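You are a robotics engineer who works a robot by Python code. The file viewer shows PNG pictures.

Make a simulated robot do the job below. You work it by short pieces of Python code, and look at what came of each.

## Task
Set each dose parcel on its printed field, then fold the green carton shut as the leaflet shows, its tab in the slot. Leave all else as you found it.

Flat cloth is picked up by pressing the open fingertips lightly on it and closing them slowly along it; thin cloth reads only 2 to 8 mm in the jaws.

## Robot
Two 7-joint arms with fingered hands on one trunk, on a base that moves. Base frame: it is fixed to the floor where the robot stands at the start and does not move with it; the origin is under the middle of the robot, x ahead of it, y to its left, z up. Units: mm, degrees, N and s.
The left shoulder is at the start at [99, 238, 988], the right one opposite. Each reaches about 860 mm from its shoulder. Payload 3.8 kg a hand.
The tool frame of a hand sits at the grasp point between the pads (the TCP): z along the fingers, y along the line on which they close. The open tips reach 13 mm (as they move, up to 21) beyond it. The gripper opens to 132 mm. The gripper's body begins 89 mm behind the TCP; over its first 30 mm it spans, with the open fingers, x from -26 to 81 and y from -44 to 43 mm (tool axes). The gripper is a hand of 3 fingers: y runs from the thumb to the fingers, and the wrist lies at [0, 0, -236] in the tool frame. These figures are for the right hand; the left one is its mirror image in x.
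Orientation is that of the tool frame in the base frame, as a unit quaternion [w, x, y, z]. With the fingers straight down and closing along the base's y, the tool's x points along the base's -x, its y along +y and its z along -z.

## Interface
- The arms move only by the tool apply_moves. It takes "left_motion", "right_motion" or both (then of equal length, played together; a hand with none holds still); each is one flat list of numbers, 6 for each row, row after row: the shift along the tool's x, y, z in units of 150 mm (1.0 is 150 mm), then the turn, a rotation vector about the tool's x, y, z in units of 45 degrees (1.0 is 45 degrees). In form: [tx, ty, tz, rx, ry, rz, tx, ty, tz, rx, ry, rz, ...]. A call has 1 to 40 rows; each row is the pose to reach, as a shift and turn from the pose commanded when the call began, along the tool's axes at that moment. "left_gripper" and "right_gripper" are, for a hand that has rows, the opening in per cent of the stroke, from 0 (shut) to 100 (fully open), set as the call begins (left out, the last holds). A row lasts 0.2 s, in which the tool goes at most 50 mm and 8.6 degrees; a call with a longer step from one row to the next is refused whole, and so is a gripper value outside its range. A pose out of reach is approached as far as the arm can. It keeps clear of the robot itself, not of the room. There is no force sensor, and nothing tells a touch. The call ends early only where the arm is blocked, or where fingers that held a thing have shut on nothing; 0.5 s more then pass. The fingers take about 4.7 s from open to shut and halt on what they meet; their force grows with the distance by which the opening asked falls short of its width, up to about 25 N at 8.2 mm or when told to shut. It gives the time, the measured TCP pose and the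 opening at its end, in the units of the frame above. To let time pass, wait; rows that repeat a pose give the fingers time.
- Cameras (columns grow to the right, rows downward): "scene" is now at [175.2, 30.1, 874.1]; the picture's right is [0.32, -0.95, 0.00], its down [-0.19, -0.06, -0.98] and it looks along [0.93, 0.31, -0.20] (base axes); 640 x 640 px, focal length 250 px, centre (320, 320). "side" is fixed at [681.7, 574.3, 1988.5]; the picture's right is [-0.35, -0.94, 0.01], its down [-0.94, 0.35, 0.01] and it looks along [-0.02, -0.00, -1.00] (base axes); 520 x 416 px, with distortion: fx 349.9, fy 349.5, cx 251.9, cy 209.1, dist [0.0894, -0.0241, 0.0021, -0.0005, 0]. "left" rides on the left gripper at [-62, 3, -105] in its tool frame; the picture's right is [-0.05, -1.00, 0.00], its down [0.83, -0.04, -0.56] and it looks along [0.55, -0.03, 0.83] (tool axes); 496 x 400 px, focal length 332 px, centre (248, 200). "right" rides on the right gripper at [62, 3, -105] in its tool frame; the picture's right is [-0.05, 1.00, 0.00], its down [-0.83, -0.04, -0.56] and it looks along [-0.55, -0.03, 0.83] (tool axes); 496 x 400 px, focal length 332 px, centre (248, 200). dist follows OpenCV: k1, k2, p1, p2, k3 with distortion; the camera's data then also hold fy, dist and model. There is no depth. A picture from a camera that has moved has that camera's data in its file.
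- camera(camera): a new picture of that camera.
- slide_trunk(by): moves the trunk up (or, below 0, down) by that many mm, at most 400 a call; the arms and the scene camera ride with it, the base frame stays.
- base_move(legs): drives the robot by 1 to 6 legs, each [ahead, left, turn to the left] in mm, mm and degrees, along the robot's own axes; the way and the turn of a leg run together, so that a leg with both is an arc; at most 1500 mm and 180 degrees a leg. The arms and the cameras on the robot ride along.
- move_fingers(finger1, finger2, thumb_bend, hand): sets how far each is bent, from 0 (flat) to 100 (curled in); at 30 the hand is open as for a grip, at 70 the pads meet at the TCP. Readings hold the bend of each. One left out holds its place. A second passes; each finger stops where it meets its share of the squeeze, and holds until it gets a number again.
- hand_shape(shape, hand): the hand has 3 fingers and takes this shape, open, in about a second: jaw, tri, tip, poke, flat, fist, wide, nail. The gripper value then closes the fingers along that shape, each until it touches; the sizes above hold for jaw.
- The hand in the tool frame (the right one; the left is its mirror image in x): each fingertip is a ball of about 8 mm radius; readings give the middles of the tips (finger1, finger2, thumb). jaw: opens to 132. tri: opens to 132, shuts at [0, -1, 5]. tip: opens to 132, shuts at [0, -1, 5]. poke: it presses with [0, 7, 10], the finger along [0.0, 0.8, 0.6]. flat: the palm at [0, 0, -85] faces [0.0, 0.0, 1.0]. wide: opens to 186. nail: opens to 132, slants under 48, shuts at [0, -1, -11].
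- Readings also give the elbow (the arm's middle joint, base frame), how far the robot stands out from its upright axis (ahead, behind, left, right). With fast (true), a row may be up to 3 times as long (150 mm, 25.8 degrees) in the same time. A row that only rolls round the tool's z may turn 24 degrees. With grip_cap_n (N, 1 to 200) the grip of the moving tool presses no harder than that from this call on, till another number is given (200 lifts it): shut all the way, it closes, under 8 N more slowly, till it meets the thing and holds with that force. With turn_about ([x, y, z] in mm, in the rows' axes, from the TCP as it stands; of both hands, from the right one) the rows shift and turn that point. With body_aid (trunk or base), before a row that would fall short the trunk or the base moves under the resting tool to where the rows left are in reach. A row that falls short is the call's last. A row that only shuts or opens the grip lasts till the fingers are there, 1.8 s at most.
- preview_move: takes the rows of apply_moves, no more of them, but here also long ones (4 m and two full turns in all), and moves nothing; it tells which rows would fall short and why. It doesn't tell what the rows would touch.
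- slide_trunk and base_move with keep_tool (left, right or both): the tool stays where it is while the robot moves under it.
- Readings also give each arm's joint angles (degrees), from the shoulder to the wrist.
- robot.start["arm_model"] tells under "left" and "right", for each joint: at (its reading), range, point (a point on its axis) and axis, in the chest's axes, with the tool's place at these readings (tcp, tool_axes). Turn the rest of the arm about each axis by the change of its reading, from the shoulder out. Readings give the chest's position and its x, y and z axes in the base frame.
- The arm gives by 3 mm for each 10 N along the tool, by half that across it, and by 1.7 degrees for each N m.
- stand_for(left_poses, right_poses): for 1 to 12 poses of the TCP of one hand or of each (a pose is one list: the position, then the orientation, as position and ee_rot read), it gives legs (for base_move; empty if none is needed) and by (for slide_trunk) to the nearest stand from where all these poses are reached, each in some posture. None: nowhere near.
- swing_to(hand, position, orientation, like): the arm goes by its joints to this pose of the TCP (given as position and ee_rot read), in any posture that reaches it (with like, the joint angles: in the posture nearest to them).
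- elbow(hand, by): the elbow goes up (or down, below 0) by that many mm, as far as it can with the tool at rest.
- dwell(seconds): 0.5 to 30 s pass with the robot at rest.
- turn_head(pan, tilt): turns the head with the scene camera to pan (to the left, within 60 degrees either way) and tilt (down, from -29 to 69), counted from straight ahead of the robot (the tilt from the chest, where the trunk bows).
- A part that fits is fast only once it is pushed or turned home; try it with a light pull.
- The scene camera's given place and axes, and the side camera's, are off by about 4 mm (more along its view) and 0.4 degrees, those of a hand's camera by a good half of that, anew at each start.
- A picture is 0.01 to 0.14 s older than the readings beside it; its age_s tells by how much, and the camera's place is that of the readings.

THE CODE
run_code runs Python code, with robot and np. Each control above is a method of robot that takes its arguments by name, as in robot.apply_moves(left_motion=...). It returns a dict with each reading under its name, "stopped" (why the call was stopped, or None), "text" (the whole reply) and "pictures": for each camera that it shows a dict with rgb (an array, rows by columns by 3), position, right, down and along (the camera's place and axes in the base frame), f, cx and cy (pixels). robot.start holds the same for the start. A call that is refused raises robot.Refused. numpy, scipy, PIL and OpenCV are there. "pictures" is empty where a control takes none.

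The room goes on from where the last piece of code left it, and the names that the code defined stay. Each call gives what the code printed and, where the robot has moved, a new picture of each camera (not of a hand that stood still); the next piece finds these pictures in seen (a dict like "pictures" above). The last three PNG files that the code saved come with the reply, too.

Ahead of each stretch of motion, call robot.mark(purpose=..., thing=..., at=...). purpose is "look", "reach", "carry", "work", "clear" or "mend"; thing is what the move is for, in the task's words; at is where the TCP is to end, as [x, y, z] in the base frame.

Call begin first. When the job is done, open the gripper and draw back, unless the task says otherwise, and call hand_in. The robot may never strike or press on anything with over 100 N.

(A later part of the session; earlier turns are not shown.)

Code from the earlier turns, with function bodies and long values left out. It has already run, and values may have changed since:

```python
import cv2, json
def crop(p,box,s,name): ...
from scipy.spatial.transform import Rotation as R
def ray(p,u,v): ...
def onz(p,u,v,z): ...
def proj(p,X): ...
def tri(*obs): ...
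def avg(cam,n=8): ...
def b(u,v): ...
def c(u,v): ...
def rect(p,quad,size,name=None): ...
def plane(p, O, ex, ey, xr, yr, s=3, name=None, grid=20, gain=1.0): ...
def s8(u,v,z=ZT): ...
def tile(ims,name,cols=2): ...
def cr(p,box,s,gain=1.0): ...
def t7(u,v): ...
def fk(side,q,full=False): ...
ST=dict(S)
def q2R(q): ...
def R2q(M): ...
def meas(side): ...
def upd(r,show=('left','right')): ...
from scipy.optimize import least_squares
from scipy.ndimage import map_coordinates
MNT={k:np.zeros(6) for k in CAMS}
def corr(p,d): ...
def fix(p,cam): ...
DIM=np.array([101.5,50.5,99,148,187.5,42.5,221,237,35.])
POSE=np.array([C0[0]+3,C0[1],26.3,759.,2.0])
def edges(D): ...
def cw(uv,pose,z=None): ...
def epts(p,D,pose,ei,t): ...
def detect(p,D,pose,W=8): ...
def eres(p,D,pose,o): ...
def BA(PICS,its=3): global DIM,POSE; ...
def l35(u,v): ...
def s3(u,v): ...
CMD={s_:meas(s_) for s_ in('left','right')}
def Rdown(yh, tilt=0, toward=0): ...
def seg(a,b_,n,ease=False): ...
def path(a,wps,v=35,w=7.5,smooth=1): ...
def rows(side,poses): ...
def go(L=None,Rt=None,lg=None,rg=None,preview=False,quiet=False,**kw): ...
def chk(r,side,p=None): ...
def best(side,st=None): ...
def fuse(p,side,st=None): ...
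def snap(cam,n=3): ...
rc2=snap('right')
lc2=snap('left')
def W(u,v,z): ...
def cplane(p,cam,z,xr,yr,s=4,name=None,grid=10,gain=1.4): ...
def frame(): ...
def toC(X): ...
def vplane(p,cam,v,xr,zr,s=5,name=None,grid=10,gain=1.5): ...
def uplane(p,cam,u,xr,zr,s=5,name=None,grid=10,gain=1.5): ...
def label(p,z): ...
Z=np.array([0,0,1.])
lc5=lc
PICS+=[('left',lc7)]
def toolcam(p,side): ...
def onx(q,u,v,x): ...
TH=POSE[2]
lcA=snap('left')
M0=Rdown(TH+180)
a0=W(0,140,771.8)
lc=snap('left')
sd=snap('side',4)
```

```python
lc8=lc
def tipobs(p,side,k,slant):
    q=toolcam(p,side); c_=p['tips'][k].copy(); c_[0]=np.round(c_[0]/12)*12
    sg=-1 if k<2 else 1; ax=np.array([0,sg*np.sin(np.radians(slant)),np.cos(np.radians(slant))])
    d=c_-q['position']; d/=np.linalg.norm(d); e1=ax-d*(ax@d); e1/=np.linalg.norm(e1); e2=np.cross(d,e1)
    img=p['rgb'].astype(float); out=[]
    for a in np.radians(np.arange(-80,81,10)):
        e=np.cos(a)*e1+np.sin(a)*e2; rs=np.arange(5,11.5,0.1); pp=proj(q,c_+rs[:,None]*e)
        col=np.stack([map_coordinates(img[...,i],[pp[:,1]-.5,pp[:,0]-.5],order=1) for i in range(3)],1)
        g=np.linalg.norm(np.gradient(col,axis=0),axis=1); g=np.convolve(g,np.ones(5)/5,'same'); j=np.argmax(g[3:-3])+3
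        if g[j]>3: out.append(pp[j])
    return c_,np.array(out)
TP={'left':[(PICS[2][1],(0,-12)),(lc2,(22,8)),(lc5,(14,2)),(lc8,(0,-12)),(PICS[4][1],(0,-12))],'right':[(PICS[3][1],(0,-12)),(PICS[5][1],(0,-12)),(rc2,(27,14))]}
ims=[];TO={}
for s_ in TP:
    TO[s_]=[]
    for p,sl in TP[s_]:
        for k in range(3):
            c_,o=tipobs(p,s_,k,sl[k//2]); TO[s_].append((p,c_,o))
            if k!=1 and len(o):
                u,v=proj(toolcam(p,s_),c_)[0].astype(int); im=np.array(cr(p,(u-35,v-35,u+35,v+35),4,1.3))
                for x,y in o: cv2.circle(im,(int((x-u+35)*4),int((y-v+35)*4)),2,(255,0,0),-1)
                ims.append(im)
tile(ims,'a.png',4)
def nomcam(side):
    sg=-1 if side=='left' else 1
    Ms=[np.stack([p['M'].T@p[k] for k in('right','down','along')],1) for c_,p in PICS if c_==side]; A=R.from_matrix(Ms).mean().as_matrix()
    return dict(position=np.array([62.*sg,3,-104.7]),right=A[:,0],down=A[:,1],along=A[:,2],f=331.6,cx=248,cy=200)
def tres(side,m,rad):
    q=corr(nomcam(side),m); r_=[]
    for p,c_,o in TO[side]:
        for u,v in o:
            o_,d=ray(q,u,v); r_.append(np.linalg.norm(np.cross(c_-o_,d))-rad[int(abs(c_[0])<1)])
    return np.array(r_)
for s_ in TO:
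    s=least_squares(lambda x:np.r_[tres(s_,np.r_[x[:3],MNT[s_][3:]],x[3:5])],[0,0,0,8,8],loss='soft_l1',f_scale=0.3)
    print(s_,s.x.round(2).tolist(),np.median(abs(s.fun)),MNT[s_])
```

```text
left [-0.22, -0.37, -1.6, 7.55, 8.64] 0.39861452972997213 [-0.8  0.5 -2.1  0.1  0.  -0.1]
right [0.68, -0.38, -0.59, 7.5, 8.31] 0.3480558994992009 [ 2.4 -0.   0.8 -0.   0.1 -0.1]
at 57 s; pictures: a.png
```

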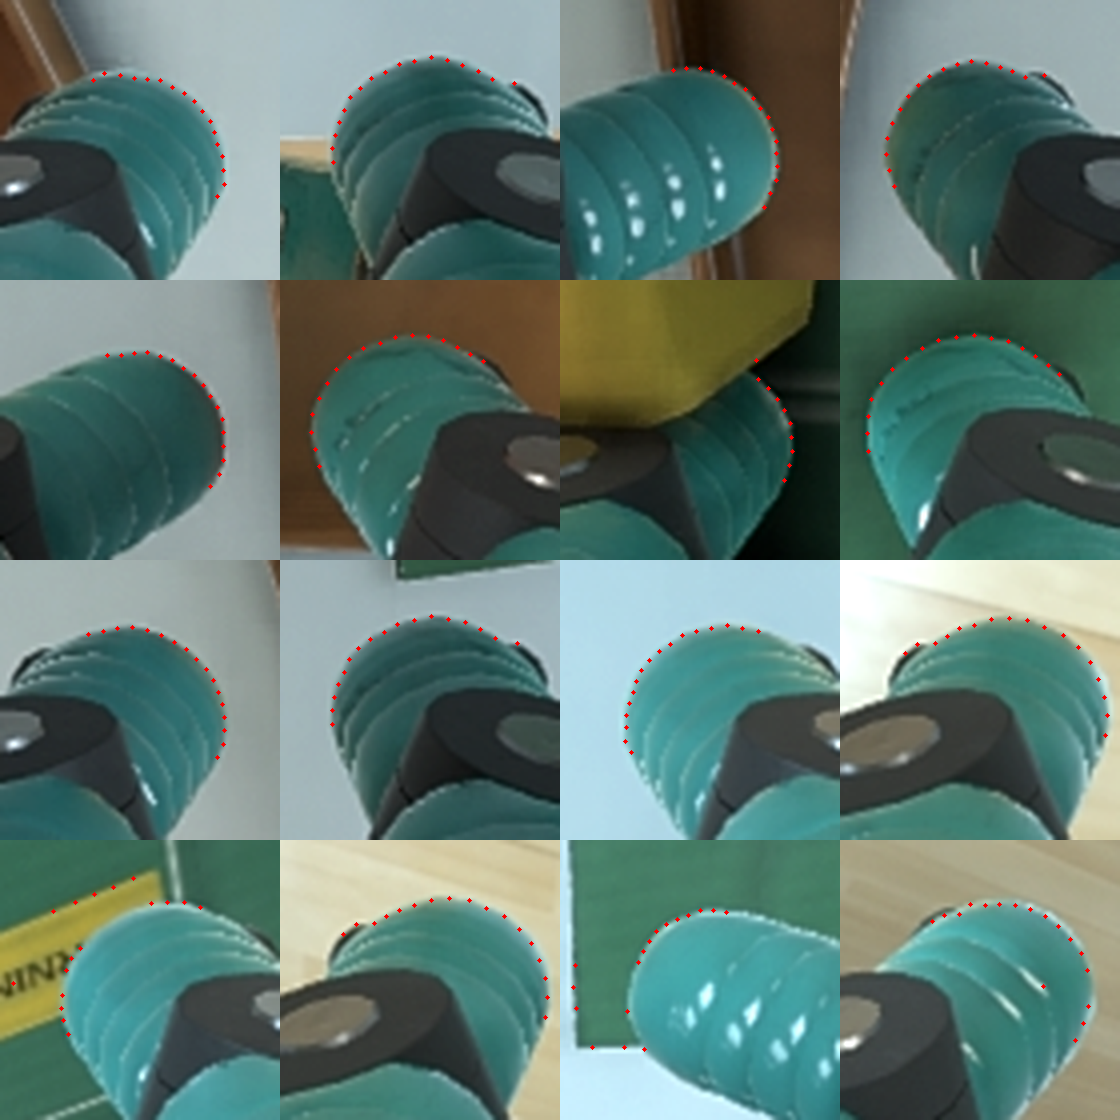

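```python
EXTRA=[lambda m,pose:(m['left'][:3]-[-0.2,-0.4,-1.6])/[.4,.6,.8],lambda m,pose:(m['right'][:3]-[0.7,-0.4,-0.6])/[.4,.6,.8]]
for i in (4,5): PICS[i][1]['position']=PICS[i][1]['position']+[-1.2,-0.7,-0.2]
PICS+=[('left',lc8)]; BA(PICS)
print(lc8['tcp'],ST['chest position'])
sc=snap('scene',6)
tile([cplane(lc8,'left',POSE[3],(-90,130),(0,200),3.2),cplane(sd,'side',POSE[3]+30,(-110,110),(-100,100),3.2,grid=10),cr(sc,(295,290,455,385),4.4,1.4)],'a.png')
```

```text
n [230, 208, 16, 69, 29, 147, 221, 36, 44, 39, 49, 72, 42, 41] rms [0.05, 0.12, 0.11, 0.08, 0.15, 0.08, 0.12, 0.13, 0.59, 0.17, 0.11, 0.11, 0.13, 0.13]
DIM [101.8   50.22  98.94 146.32 186.65  42.31 220.4  236.42  34.07] POSE [637.99 243.62  26.81 760.6    1.81] +- [0.32 0.31 0.06 0.61 0.21]
{'side': array([-0.15, -0.68, -2.47,  0.02, -0.06, -0.37]), 'scene': array([-0.97, -3.07, -0.09,  0.14, -0.22, -0.13]), 'left': array([-0.56,  0.18, -1.75,  0.08,  0.04, -0.07]), 'right': array([ 1.1 , -0.11,  0.45,  0.  ,  0.12, -0.08])} [-0.03 -0.04 -0.03 -0.12]
[[-0.01 -0.03 -0.02  0.   -0.   -0.03]
 [-0.1  -0.17 -0.05 -0.01 -0.01 -0.01]
 [ 0.55  0.45 -0.2  -0.02  0.02  0.07]
 [-0.82 -0.52 -0.17  0.01 -0.1   0.01]
 [-1.35 -0.97 -0.83  0.04 -0.03 -0.09]
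 [ 2.29  1.41  1.14 -0.08  0.15  0.01]
 [ 0.06  0.05  0.05  0.02 -0.    0.  ]
 [-0.42 -0.6  -0.36  0.06 -0.03 -0.03]
 [ 0.19  0.34  0.86 -0.    0.02  0.  ]
 [ 0.57  0.31  0.36 -0.03  0.04 -0.05]
 [-0.33  0.93  0.28 -0.03 -0.04  0.03]
 [-0.39 -0.54 -0.05  0.07 -0.   -0.  ]
 [-0.43  0.02 -0.6  -0.   -0.02  0.01]
 [ 0.28  0.07  0.03 -0.    0.03  0.  ]]
[717.8 306.5 773.5] [159.6, 140.5, 998.2]
at 57 s; pictures: a.png
```

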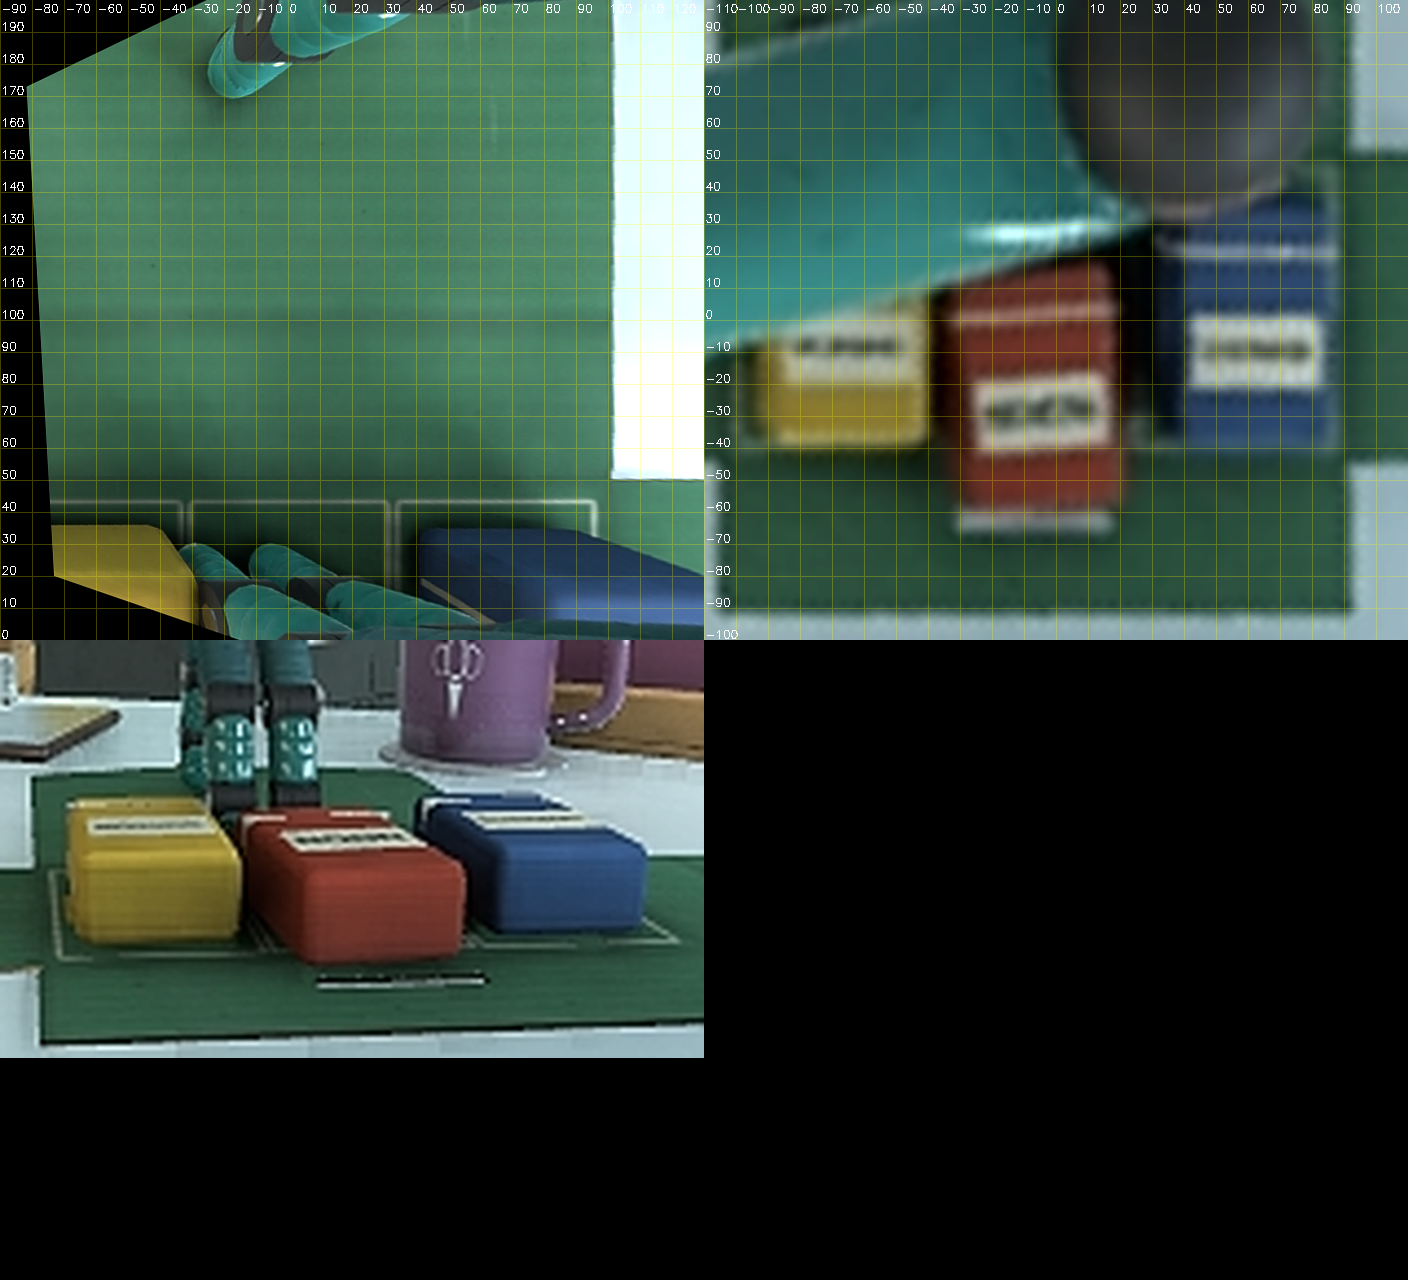

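```python
for i in (4,5): PICS[i][1]['position']=PICS[i][1]['position']+[2.8,1.8,0.2]
BA(PICS); O,U,V=frame(); TH=POSE[2]
CMD['left']=(best('left')[0]-[0,0,0.7],best('left')[1])
robot.mark(purpose='mend',thing='NOON dose parcel',at=list(W(-4,-20,783)))
p0,M0=CMD['left']; M1=Rdown(TH+183)
go(L=path(CMD['left'],[(p0+3*V+2*U+20*Z,M0,20),(p0+2*U+42*Z,M0,22),(W(-4,-20,815),M1,30)]),lg=72)
lc=snap('left'); print([(toC(a[0]),a[1:]) for a in label(lc,791)],toC(lc['tcp']))
```

```text
n [230, 208, 16, 69, 29, 147, 222, 36, 44, 37, 49, 72, 42, 41] rms [0.04, 0.12, 0.12, 0.07, 0.11, 0.07, 0.12, 0.13, 0.59, 0.15, 0.11, 0.11, 0.12, 0.13]
DIM [101.84  50.23  98.94 146.48 186.73  42.37 220.29 236.24  34.15] POSE [638.44 243.64  26.73 760.5    1.89] +- [0.32 0.31 0.06 0.61 0.21]
{'side': array([-0.36, -0.56, -1.77,  0.06, -0.06, -0.3 ]), 'scene': array([-1.36, -3.11,  0.23,  0.13, -0.15, -0.11]), 'left': array([-0.25,  0.18, -1.62,  0.06,  0.01, -0.01]), 'right': array([ 0.89, -0.66, -0.02,  0.  ,  0.05, -0.03])} [-0.05 -0.06 -0.02 -0.15]
[[-0.01 -0.02 -0.02  0.   -0.   -0.02]
 [-0.15 -0.16 -0.09 -0.01 -0.01 -0.01]
 [ 0.19 -0.06 -0.37  0.02 -0.    0.05]
 [-0.49 -0.18 -0.02  0.   -0.07  0.02]
 [-0.76  0.21 -0.17 -0.04 -0.03 -0.02]
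 [ 1.34  0.04  0.36 -0.03  0.11 -0.01]
 [ 0.1   0.04  0.1   0.02  0.    0.  ]
 [-0.29 -0.21 -0.01  0.02 -0.03 -0.02]
 [ 0.12 -0.09  0.47  0.02  0.    0.01]
 [ 0.53  0.03  0.13 -0.01  0.04 -0.05]
 [ 0.02  0.67  0.11 -0.01 -0.02  0.02]
 [-0.29 -0.5  -0.01  0.06 -0.01  0.  ]
 [-0.39  0.17 -0.29 -0.02 -0.02 -0.02]
 [ 0.43  0.17  0.04 -0.01  0.04 -0.  ]]
left [617.9, 233.9, 816.7] [0.003, 0.864, -0.504, -0.001] gap 93.7 tips [[-11.7, 54.9, 5.1], [12.1, 54.4, 5.0], [-0.2, -56.3, 4.6]] q [114.8, 49.9, -64.4, 97.8, -88.2, 98.5, 99.7]
  err left [-0.9 -4.3  1.7] [-0.2  0.3 -0.2] t 59.6
[(array([ 62.7,   0.4, 791. ]), (26.7, 21.6, 39.2)), (array([ -4.9, -19.8, 791. ]), (31.7, 22.0, 40.0))] [ -1.  -22.4 815.5]
at 60 s; pictures: scene, left, side
```

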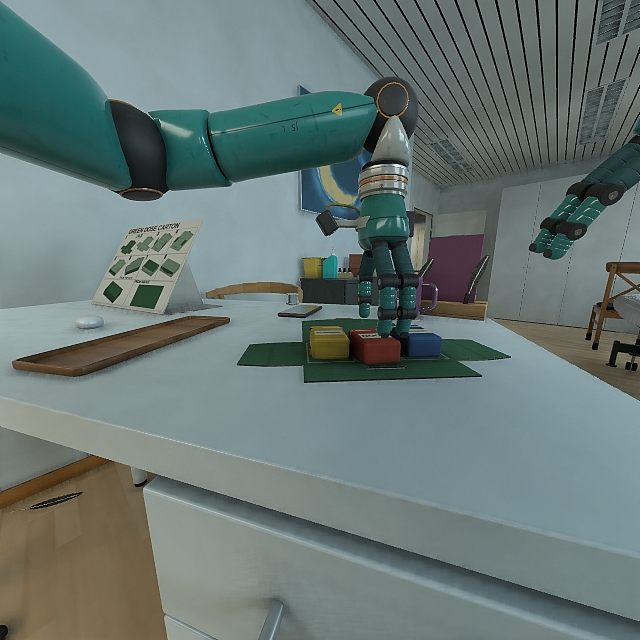

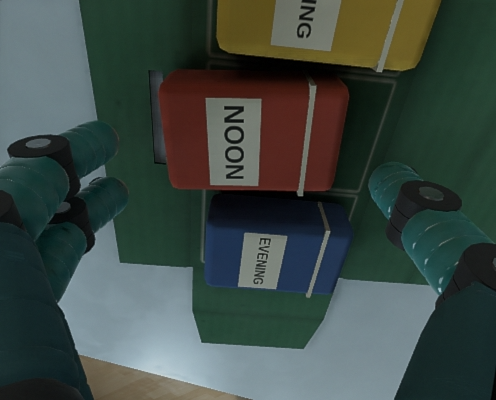

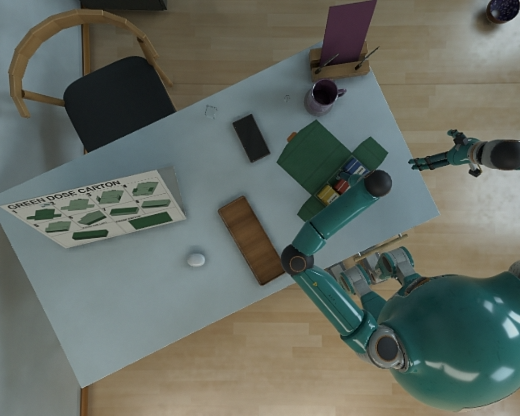

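```python
M1=Rdown(211.9)
go(L=seg(CMD['left'],(W(-5,-19.5,781),M1),4,True),quiet=True)
go(L=[CMD['left']],lg=45,grip_cap_n=13)
lc=snap('left'); lb=[a for a in label(lc,791) if abs(toC(a[0])[0])<20][0]; print(toC(lb[0]),lb[1:],toC(lc['tcp']))
assert 66<ST['left_finger_gap']<80
p0=CMD['left'][0]; d=W(0,0,791)-lb[0]; M2=Rdown(211.9+TH-lb[1])
go(L=[(p0+3*Z,M1)]+seg((p0+5*Z,M1),(p0+d+5*Z,M2),3,True)+[(p0+d+2*Z,M2),(p0+d,M2)],quiet=True)
lc=snap('left'); print([(toC(a[0]),a[1:]) for a in label(lc,791)],toC(lc['tcp']))
```

```text
err left [ 0.5 -1.2  2.6] [-0.2  0.4 -0.4] t 60.9
left [619.4, 238.3, 783.4] [0.003, 0.873, -0.489, -0.002] gap 71.7 tips [[-12.1, 42.3, 2.6], [12.3, 42.2, 2.4], [0.0, -48.1, 4.2]] q [111.6, 49.8, -65.9, 98.2, -91.1, 95.7, 101.1]
  err left [ 0.6 -1.   2.4] [-0.2  0.4 -0.4] t 62.2
[ -4.7 -16.1 791. ] (31.8, 22.4, 40.7) [ -3.4 -19.9 782.2]
  err left [ 0.4 -0.7  1.1] [ 0.   0.3 -0.2] t 63.7
[(array([ 62.5,  -0.1, 791. ]), (26.7, 21.4, 39.7)), (array([ -0.1,   0.2, 791. ]), (26.9, 22.4, 41.2))] [  0.7  -3.6 781.6]
at 64 s; pictures: scene, left, side
```

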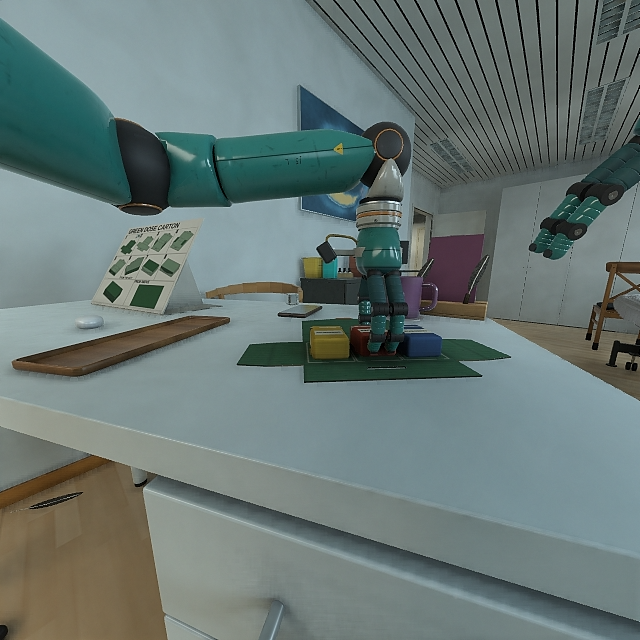

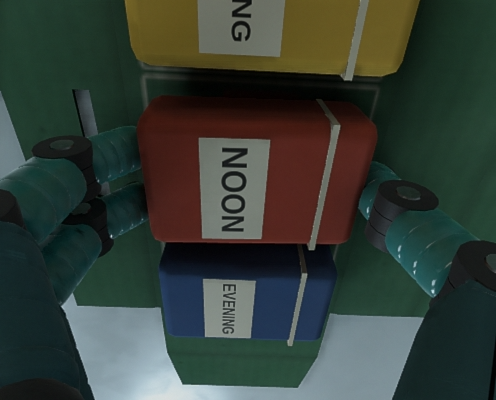

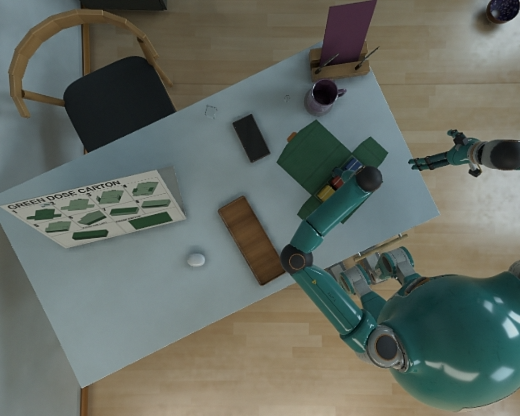

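```python
p0,M0=CMD['left']
robot.mark(purpose='reach',thing='green carton',at=list(W(0,-3,770)))
go(L=[(p0-2*Z,M0)]*9+[(p0-4*Z,M0),(p0-7*Z,M0),(p0-10*Z,M0),(p0-12*Z,M0)],lg=100,grip_cap_n=200)
lc=snap('left'); print([(toC(a[0]),a[1:]) for a in label(lc,791)],toC(lc['tcp']))
```

```text
left [637.2, 242.3, 773.0] [0.001, 0.851, -0.525, -0.002] gap 131.3 tips [[-11.6, 74.2, 4.6], [11.9, 75.3, 5.1], [0.0, -75.1, 4.0]] q [111.0, 48.9, -66.5, 94.5, -92.6, 94.8, 93.1]
  err left [ 1.9 -0.   4. ] [ 0.   0.3 -0.2] t 66.5
[(array([ 63.9,   1. , 791. ]), (26.8, 21.6, 40.0)), (array([ -1. ,  -0.9, 791. ]), (26.8, 22.1, 40.1))] [  0.4  -2.4 772. ]
at 66 s; pictures: scene, left, side
```

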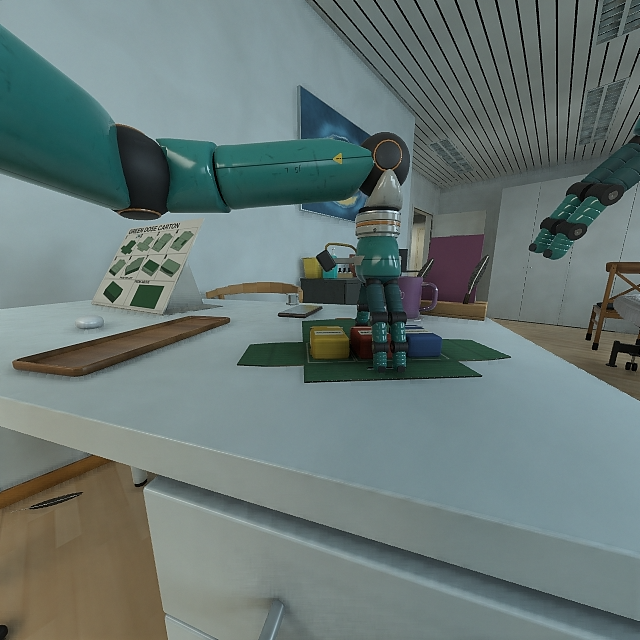

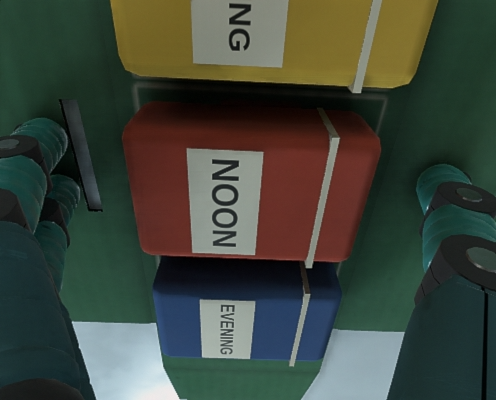

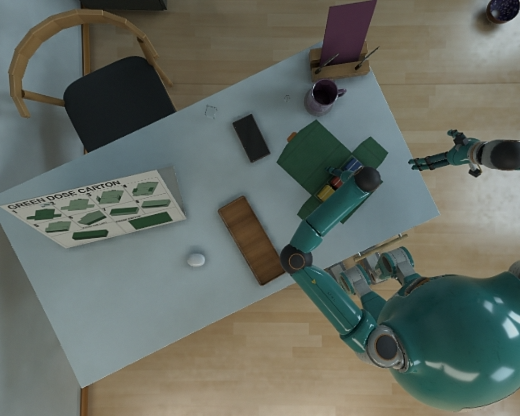

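```python
p0,M0=CMD['left']
robot.mark(purpose='work',thing='green carton',at=list(p0+[-45,0,0]))
def redpos(p): return min(label(p,791),key=lambda a:np.linalg.norm(a[0][:2]-p['tcp'][:2]))[0]
r0=redpos(lc)
go(L=seg(CMD['left'],(p0+[-18,0,0],M0),3),quiet=True)
lc=snap('left',1); d=redpos(lc)-r0; print(d,lc['tcp'])
if d[0]<-12:
    go(L=seg(CMD['left'],(p0+[-46,0,0],M0),4))
    lc=snap('left',1); print(redpos(lc)-r0,lc['tcp'])
```

```text
err left [ 2.6 -0.   2.5] [-0.4  0.1 -0. ] t 67.5
[-15.7   0.1   0. ] [619.9 242.  771.5]
left [591.9, 243.7, 770.9] [0.002, 0.851, -0.525, 0.001] gap 130.9 tips [[-12.5, 73.7, 5.3], [11.2, 74.3, 4.9], [-0.4, -74.9, 4.3]] q [109.2, 52.4, -65.5, 106.0, -92.0, 94.8, 100.9]
  err left [2.6 1.4 1.9] [-0.3  0.  -0.2] t 68.7
[-43.5   1.6   0. ] [591.4 243.5 771.3]
at 69 s; pictures: scene, left, side
```

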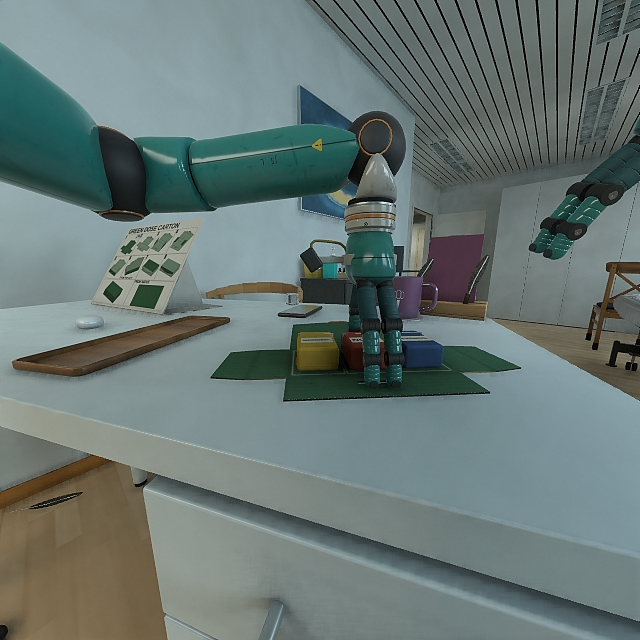

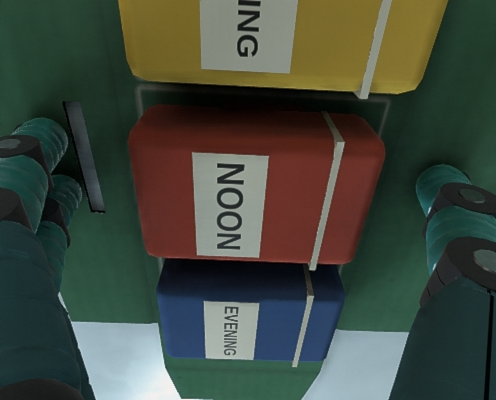

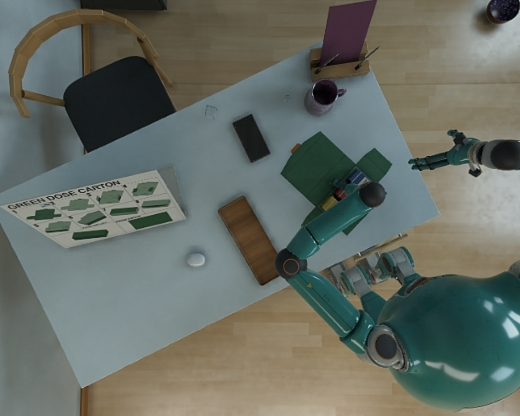

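```python
def locate(pics,guess=None,skip=(),Ws=(6,3),setp=True):
    global POSE,O,U,V,TH
    x=POSE.copy() if guess is None else np.array(guess,float)
    for W_ in Ws:
        ob=[(fix(p,c_),detect(fix(p,c_),DIM,x,W_ if c_ in('side','scene') else 2*W_),1.0) for c_,p in pics]
        ob=[(p,o[~np.isin(o[:,0],skip)],w) for p,o,w in ob if len(o)]
        s=least_squares(lambda y:np.concatenate([w*eres(p,DIM,np.r_[y,x[3:]],o) for p,o,w in ob if len(o)]+[(y-x[:3])*0.02]),x[:3],loss='soft_l1',f_scale=0.4); x[:3]=s.x
    print('pose',x[:3].round(2).tolist(),'n',[len(o[1]) for o in ob],'rms',s.fun.std().round(2))
    if setp: POSE=x; O,U,V=frame(); TH=POSE[2]
    return x
POSE0=POSE.copy(); POSE[3]=760.2
sd=snap('side',3); sc=snap('scene',3)
locate([('side',sd)],POSE+[-44,1,0,0,0]); locate([('scene',sc)],setp=False); locate([('left',lc)],setp=False)
def rot(axis,deg): return R.from_rotvec(np.radians(deg)*np.array(axis,float)).as_matrix()
ML=Rdown(TH+180,4,TH+180)
MR=rot(V,11)@Rdown(TH+90,32,TH)
print('R z',toC(O+100*MR[:,2]),'y',toC(O+100*MR[:,1]),'x',toC(O+100*MR[:,0]))
p0,M0=CMD['left']
pl=path(CMD['left'],[(p0+45*Z,M0,16),(W(-8,205,805),ML,16),(W(-8,225,778),ML,9)])
pr=path(CMD['right'],[(W(85,180,830),MR,22),(W(75,214,785),MR,12)])
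go(L=pl,Rt=pr,preview=True); print(len(pl),len(pr))
```

```text
pose [595.75, 244.39, 26.68] n [165] rms 0.05
pose [596.33, 244.69, 26.68] n [178] rms 0.27
pose [595.89, 244.73, 26.78] n [30] rms 0.14
R z [-16.2  53.  -83.2] y [-98.2  -0.   19.1] x [-10.1 -84.8 -52. ]
21 rows: every row is in reach
left fingertips at the last pose, as now bent (base frame): [[722.0, 329.0, 778.0], [733.0, 308.0, 778.0], [861.0, 385.0, 768.0]]
right fingertips at the last pose, as now bent (base frame): [[781.0, 337.0, 788.0], [800.0, 344.0, 800.0], [856.0, 209.0, 766.0]]
21 19
at 69 s; pictures: scene, side
```

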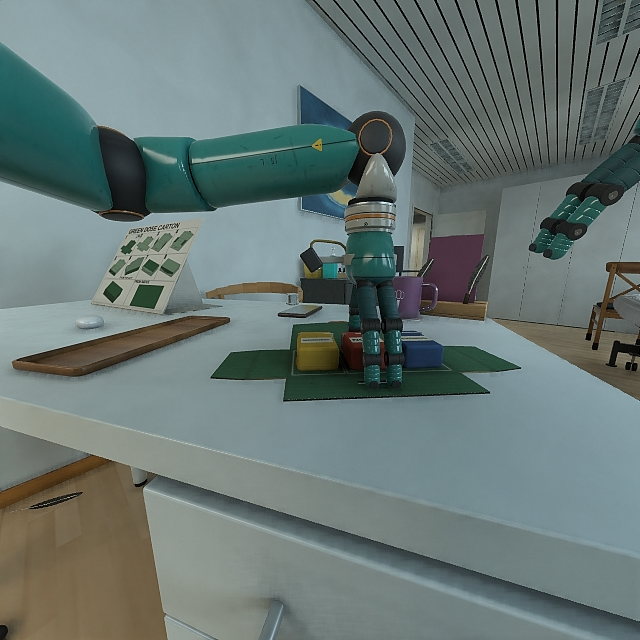

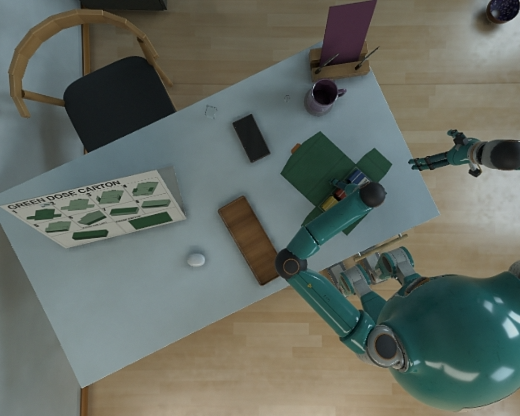

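```python
MR=rot(V,8.5)@Rdown(TH+90,32,TH)
robot.mark(purpose='reach',thing='carton tab',at=list(W(-8,225,760)))
pl=path(CMD['left'],[(p0+45*Z,M0,16),(W(-8,205,808),ML,15),(W(-8,225,781),ML,9)])
pr=path(CMD['right'],[(W(110,175,835),MR,19),(W(86,214,788),MR,13)])
go(L=pl,Rt=pr,lg=33,rg=16)
lc=snap('left'); rc=snap('right'); sc=snap('scene',4); print(toC(lc['tcp']),toC(rc['tcp']),ST['chest position'])
tile([cr(lc,(0,40,496,380),2,1.2),cr(rc,(0,40,496,380),2)],'a.png',1)
crop(sc,(280,240,440,350),7,'b.png')
```

```text
left [793.7, 351.3, 780.3] [0.031, 0.85, -0.526, -0.02] gap 42.0 tips [[-12.2, 29.8, -10.4], [12.4, 30.0, -10.8], [0.5, -30.8, -11.7]] q [119.0, 34.0, -67.7, 27.7, -93.7, 96.0, 42.8]
right [825.5, 262.9, 787.9] [0.251, -0.2, 0.938, 0.133] gap 21.3 tips [[12.3, 19.0, -11.1], [-13.0, 18.7, -10.8], [-0.6, -18.9, -11.6]] q [114.2, 26.4, -63.8, 56.6, 68.2, -63.2, -55.0]
  err left [ 0.5 -1.3 -0.7] [-0.   0.2 -0.2] t 73.5
  err right [-0.1 -0.7 -0.1] [ 0.1  0.  -0.1] t 73.5
[ -6.3 224.3 780.2] [ 86.2 213.7 787.2] [159.5, 140.4, 998.7]
at 73 s; pictures: scene, right, left, side, a.png, b.png
```

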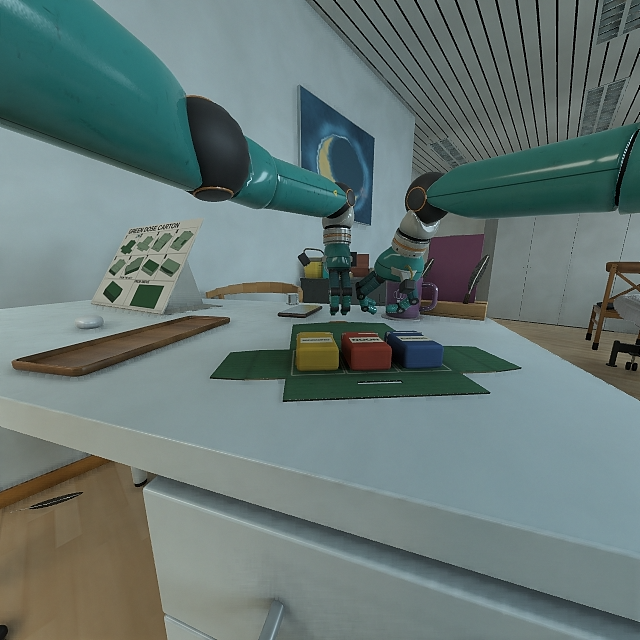

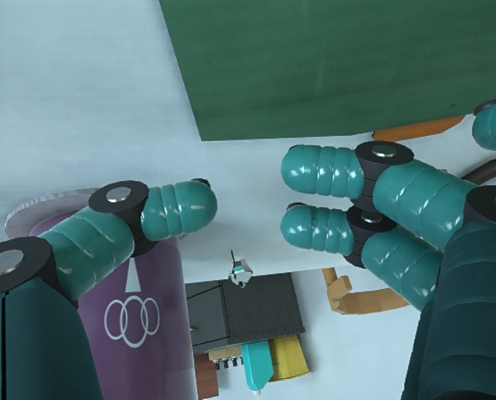

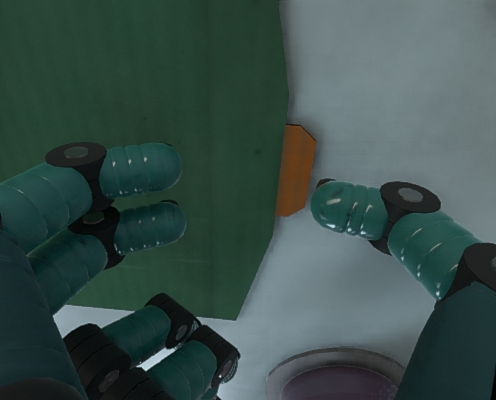

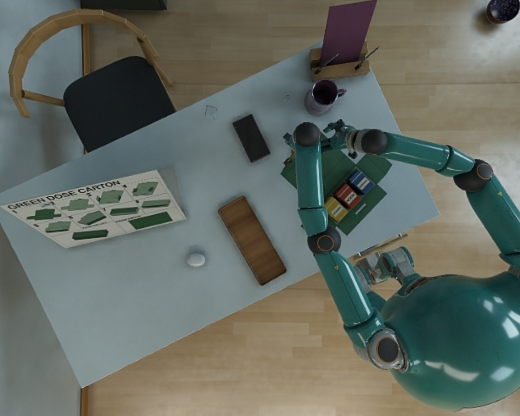

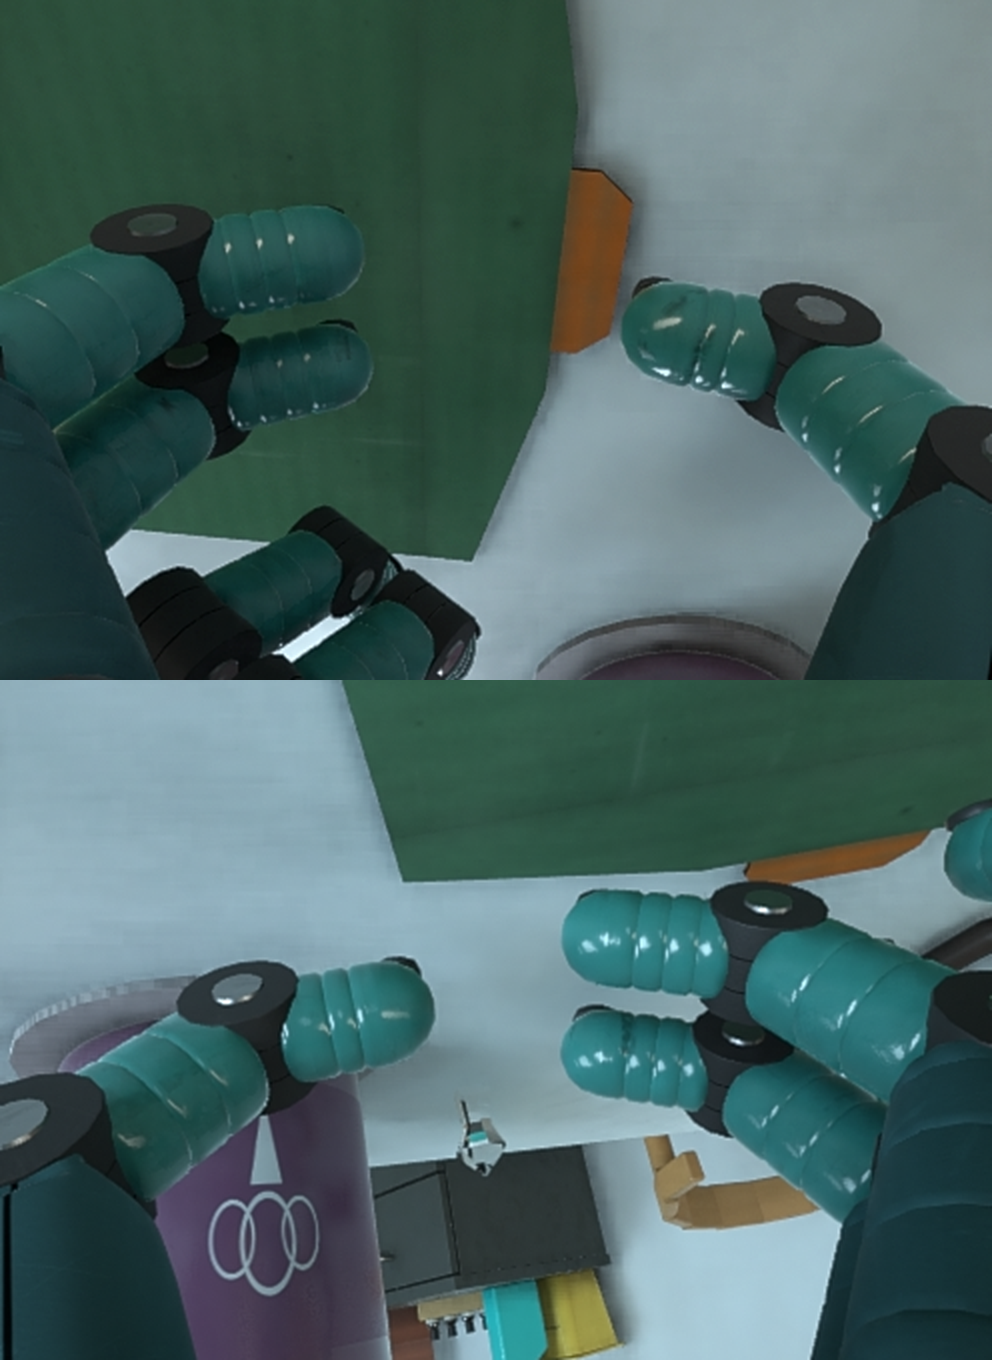

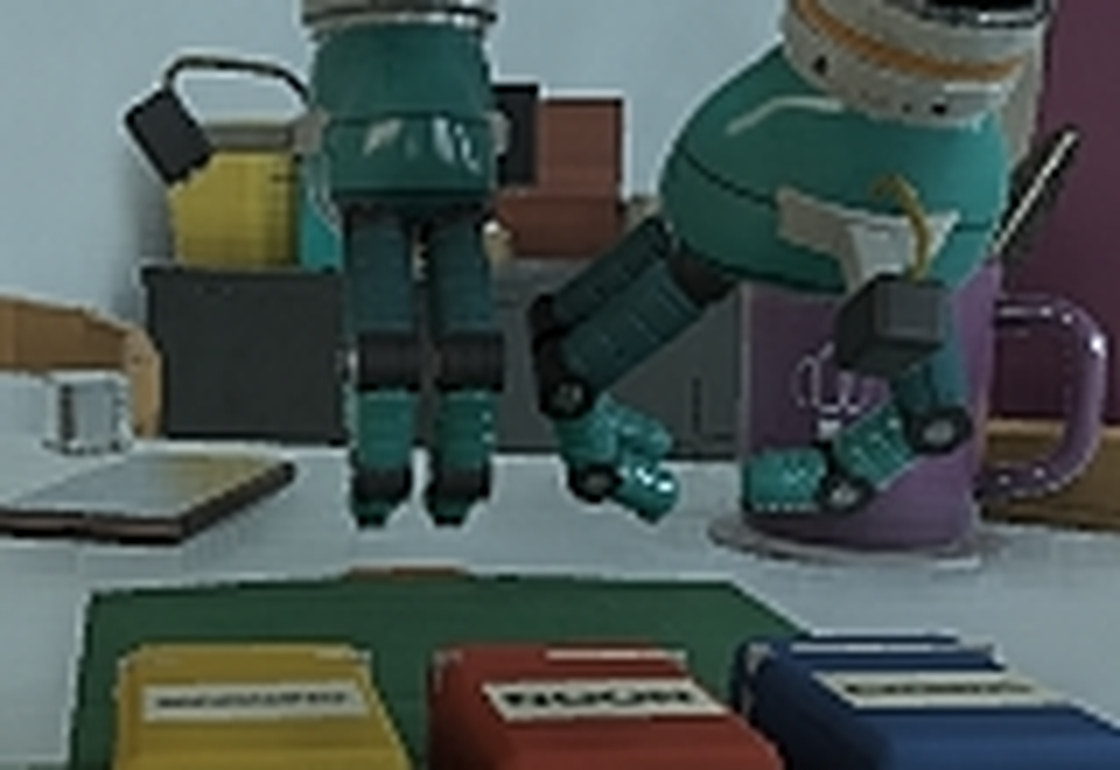

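```python
lc9,rc9=lc,rc
q=toolcam(lc,'left'); print('L fDIP',onx(q,76,152.5,-21.5),'tDIP',onx(q,410,195,-9.8),'tPIP',onx(q,503,264,-10.8))
print('L nail',[onx(q,u,v,x) for u,v,x in((317,186,0),(322,180,-3),(330,178.5,-4),(335,181,-4))])
q=toolcam(rc,'right'); print('R fDIP',onx(q,384,151,21.5),'tDIP',onx(q,119,194.5,9.8),'tPIP',onx(q,6,260,10.8))
locate([('left',lc)],setp=False); locate([('right',rc)],setp=False)
tile([cplane(lc,'left',POSE[3],(-40,50),(185,275),7,grid=5),cr(lc,(300,165,370,235),9,1.6),cr(rc,(446,90,496,160),9,1.3),cr(rc,(160,165,230,235),9,1.3)],'a.png')
def tipsC(p): return toC(p['tcp']+p['tips']@p['M'].T)
print(tipsC(lc),tipsC(rc))
```

```text
L fDIP [-21.5  47.8 -24.4] tDIP [ -9.8 -49.6 -19.7] tPIP [-10.8 -58.7 -50.2]
L nail [array([  0. , -25.6,  -0.2]), array([ -3. , -26.9,  -0.8]), array([ -4. , -29.6,  -1.2]), array([ -4. , -31. ,  -2.9])]
R fDIP [ 21.5  39.1 -21.5] tDIP [  9.8 -38.1 -19.3] tPIP [ 10.8 -55.2 -47.8]
pose [596.42, 244.52, 26.59] n [27] rms 0.2
pose [595.73, 245.09, 26.83] n [24] rms 0.08
[[-18.6 195.4 792.7]
 [  6.  195.2 793.1]
 [ -5.7 255.9 789.6]] [[ 67.8 197.5 792.9]
 [ 70.1 219.1 805.9]
 [106.4 208.1 794.4]]
at 73 s; pictures: a.png
```

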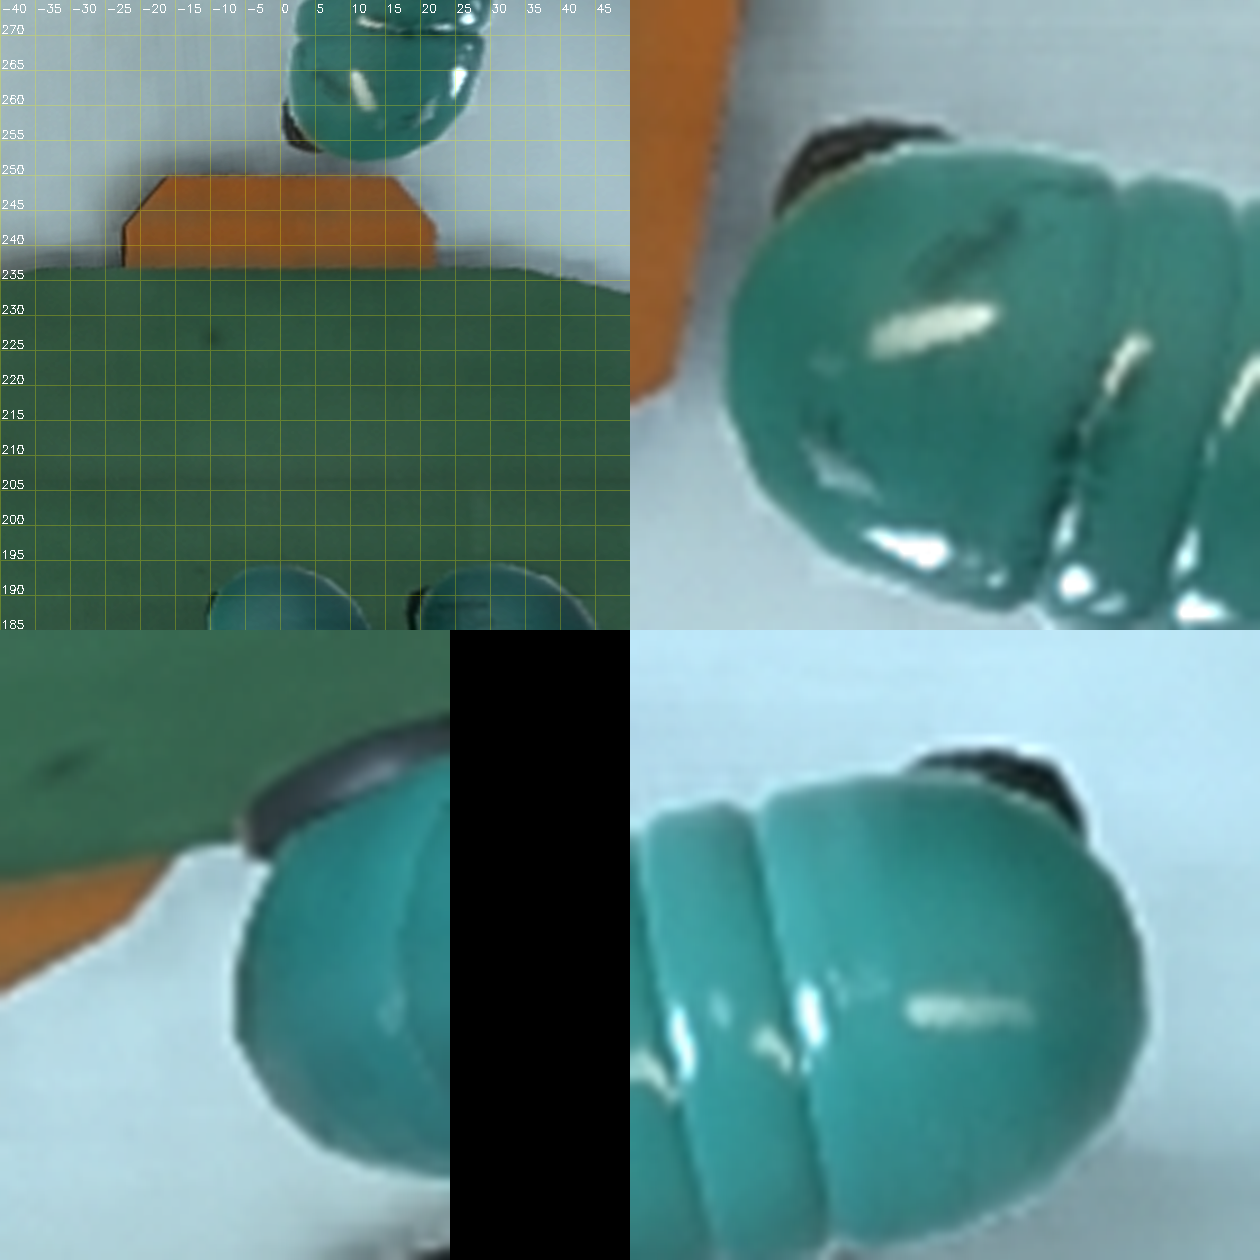

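```python
pL,_=CMD['left']; pR,_=CMD['right']
tL=pL-4.5*U+3.5*V-22*Z; tR=pR-10*U+7*V-27*Z
robot.mark(purpose='reach',thing='carton tab',at=list(tL))
go(L=path(CMD['left'],[(tL+8*Z,ML,8),(tL+2*Z,ML,4),(tL,ML,2)]),Rt=path(CMD['right'],[(tR+8*Z,MR,12),(tR,MR,4)]))
lc=snap('left'); rc=snap('right'); print(toC(lc['tcp']),toC(rc['tcp']),tipsC(lc),tipsC(rc),ST['chest position'])
def tabview():
    tile([cplane(lc,'left',POSE[3],(-40,50),(185,275),7,grid=5),cr(lc,(250,110,390,250),4.5,1.6),cr(rc,(336,60,496,220),3.9,1.2),cr(snap('scene',3),(310,285,380,355),9,1.5)],'a.png')
tabview()
```

```text
left [794.5, 356.1, 760.9] [0.03, 0.85, -0.525, -0.019] gap 42.0 tips [[-12.2, 29.8, -10.4], [12.4, 30.0, -10.8], [0.5, -30.8, -11.7]] q [117.4, 33.4, -67.9, 26.3, -94.0, 94.0, 41.5]
right [827.8, 276.3, 763.1] [0.252, -0.199, 0.937, 0.135] gap 21.6 tips [[12.0, 18.2, -12.7], [-13.0, 18.7, -10.8], [-0.6, -18.9, -11.6]] q [112.9, 23.2, -64.2, 52.5, 66.8, -60.5, -55.9]
  err left [ 0.2 -2.   1.9] [ 0.   0.1 -0.1] t 74.9
  err right [0.5 0.6 2.1] [ 0.3 -0.  -0.2] t 74.9
[-10.6 227.7 759.8] [ 76.3 221.4 763. ] [[-22.9 198.7 772.3]
 [  1.7 198.5 772.7]
 [-10.1 259.3 769.3]] [[ 59.  204.5 770.1]
 [ 60.3 226.7 781.7]
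 [ 96.5 215.7 770.2]] [159.3, 140.4, 998.7]
at 75 s; pictures: scene, right, left, side, a.png
```

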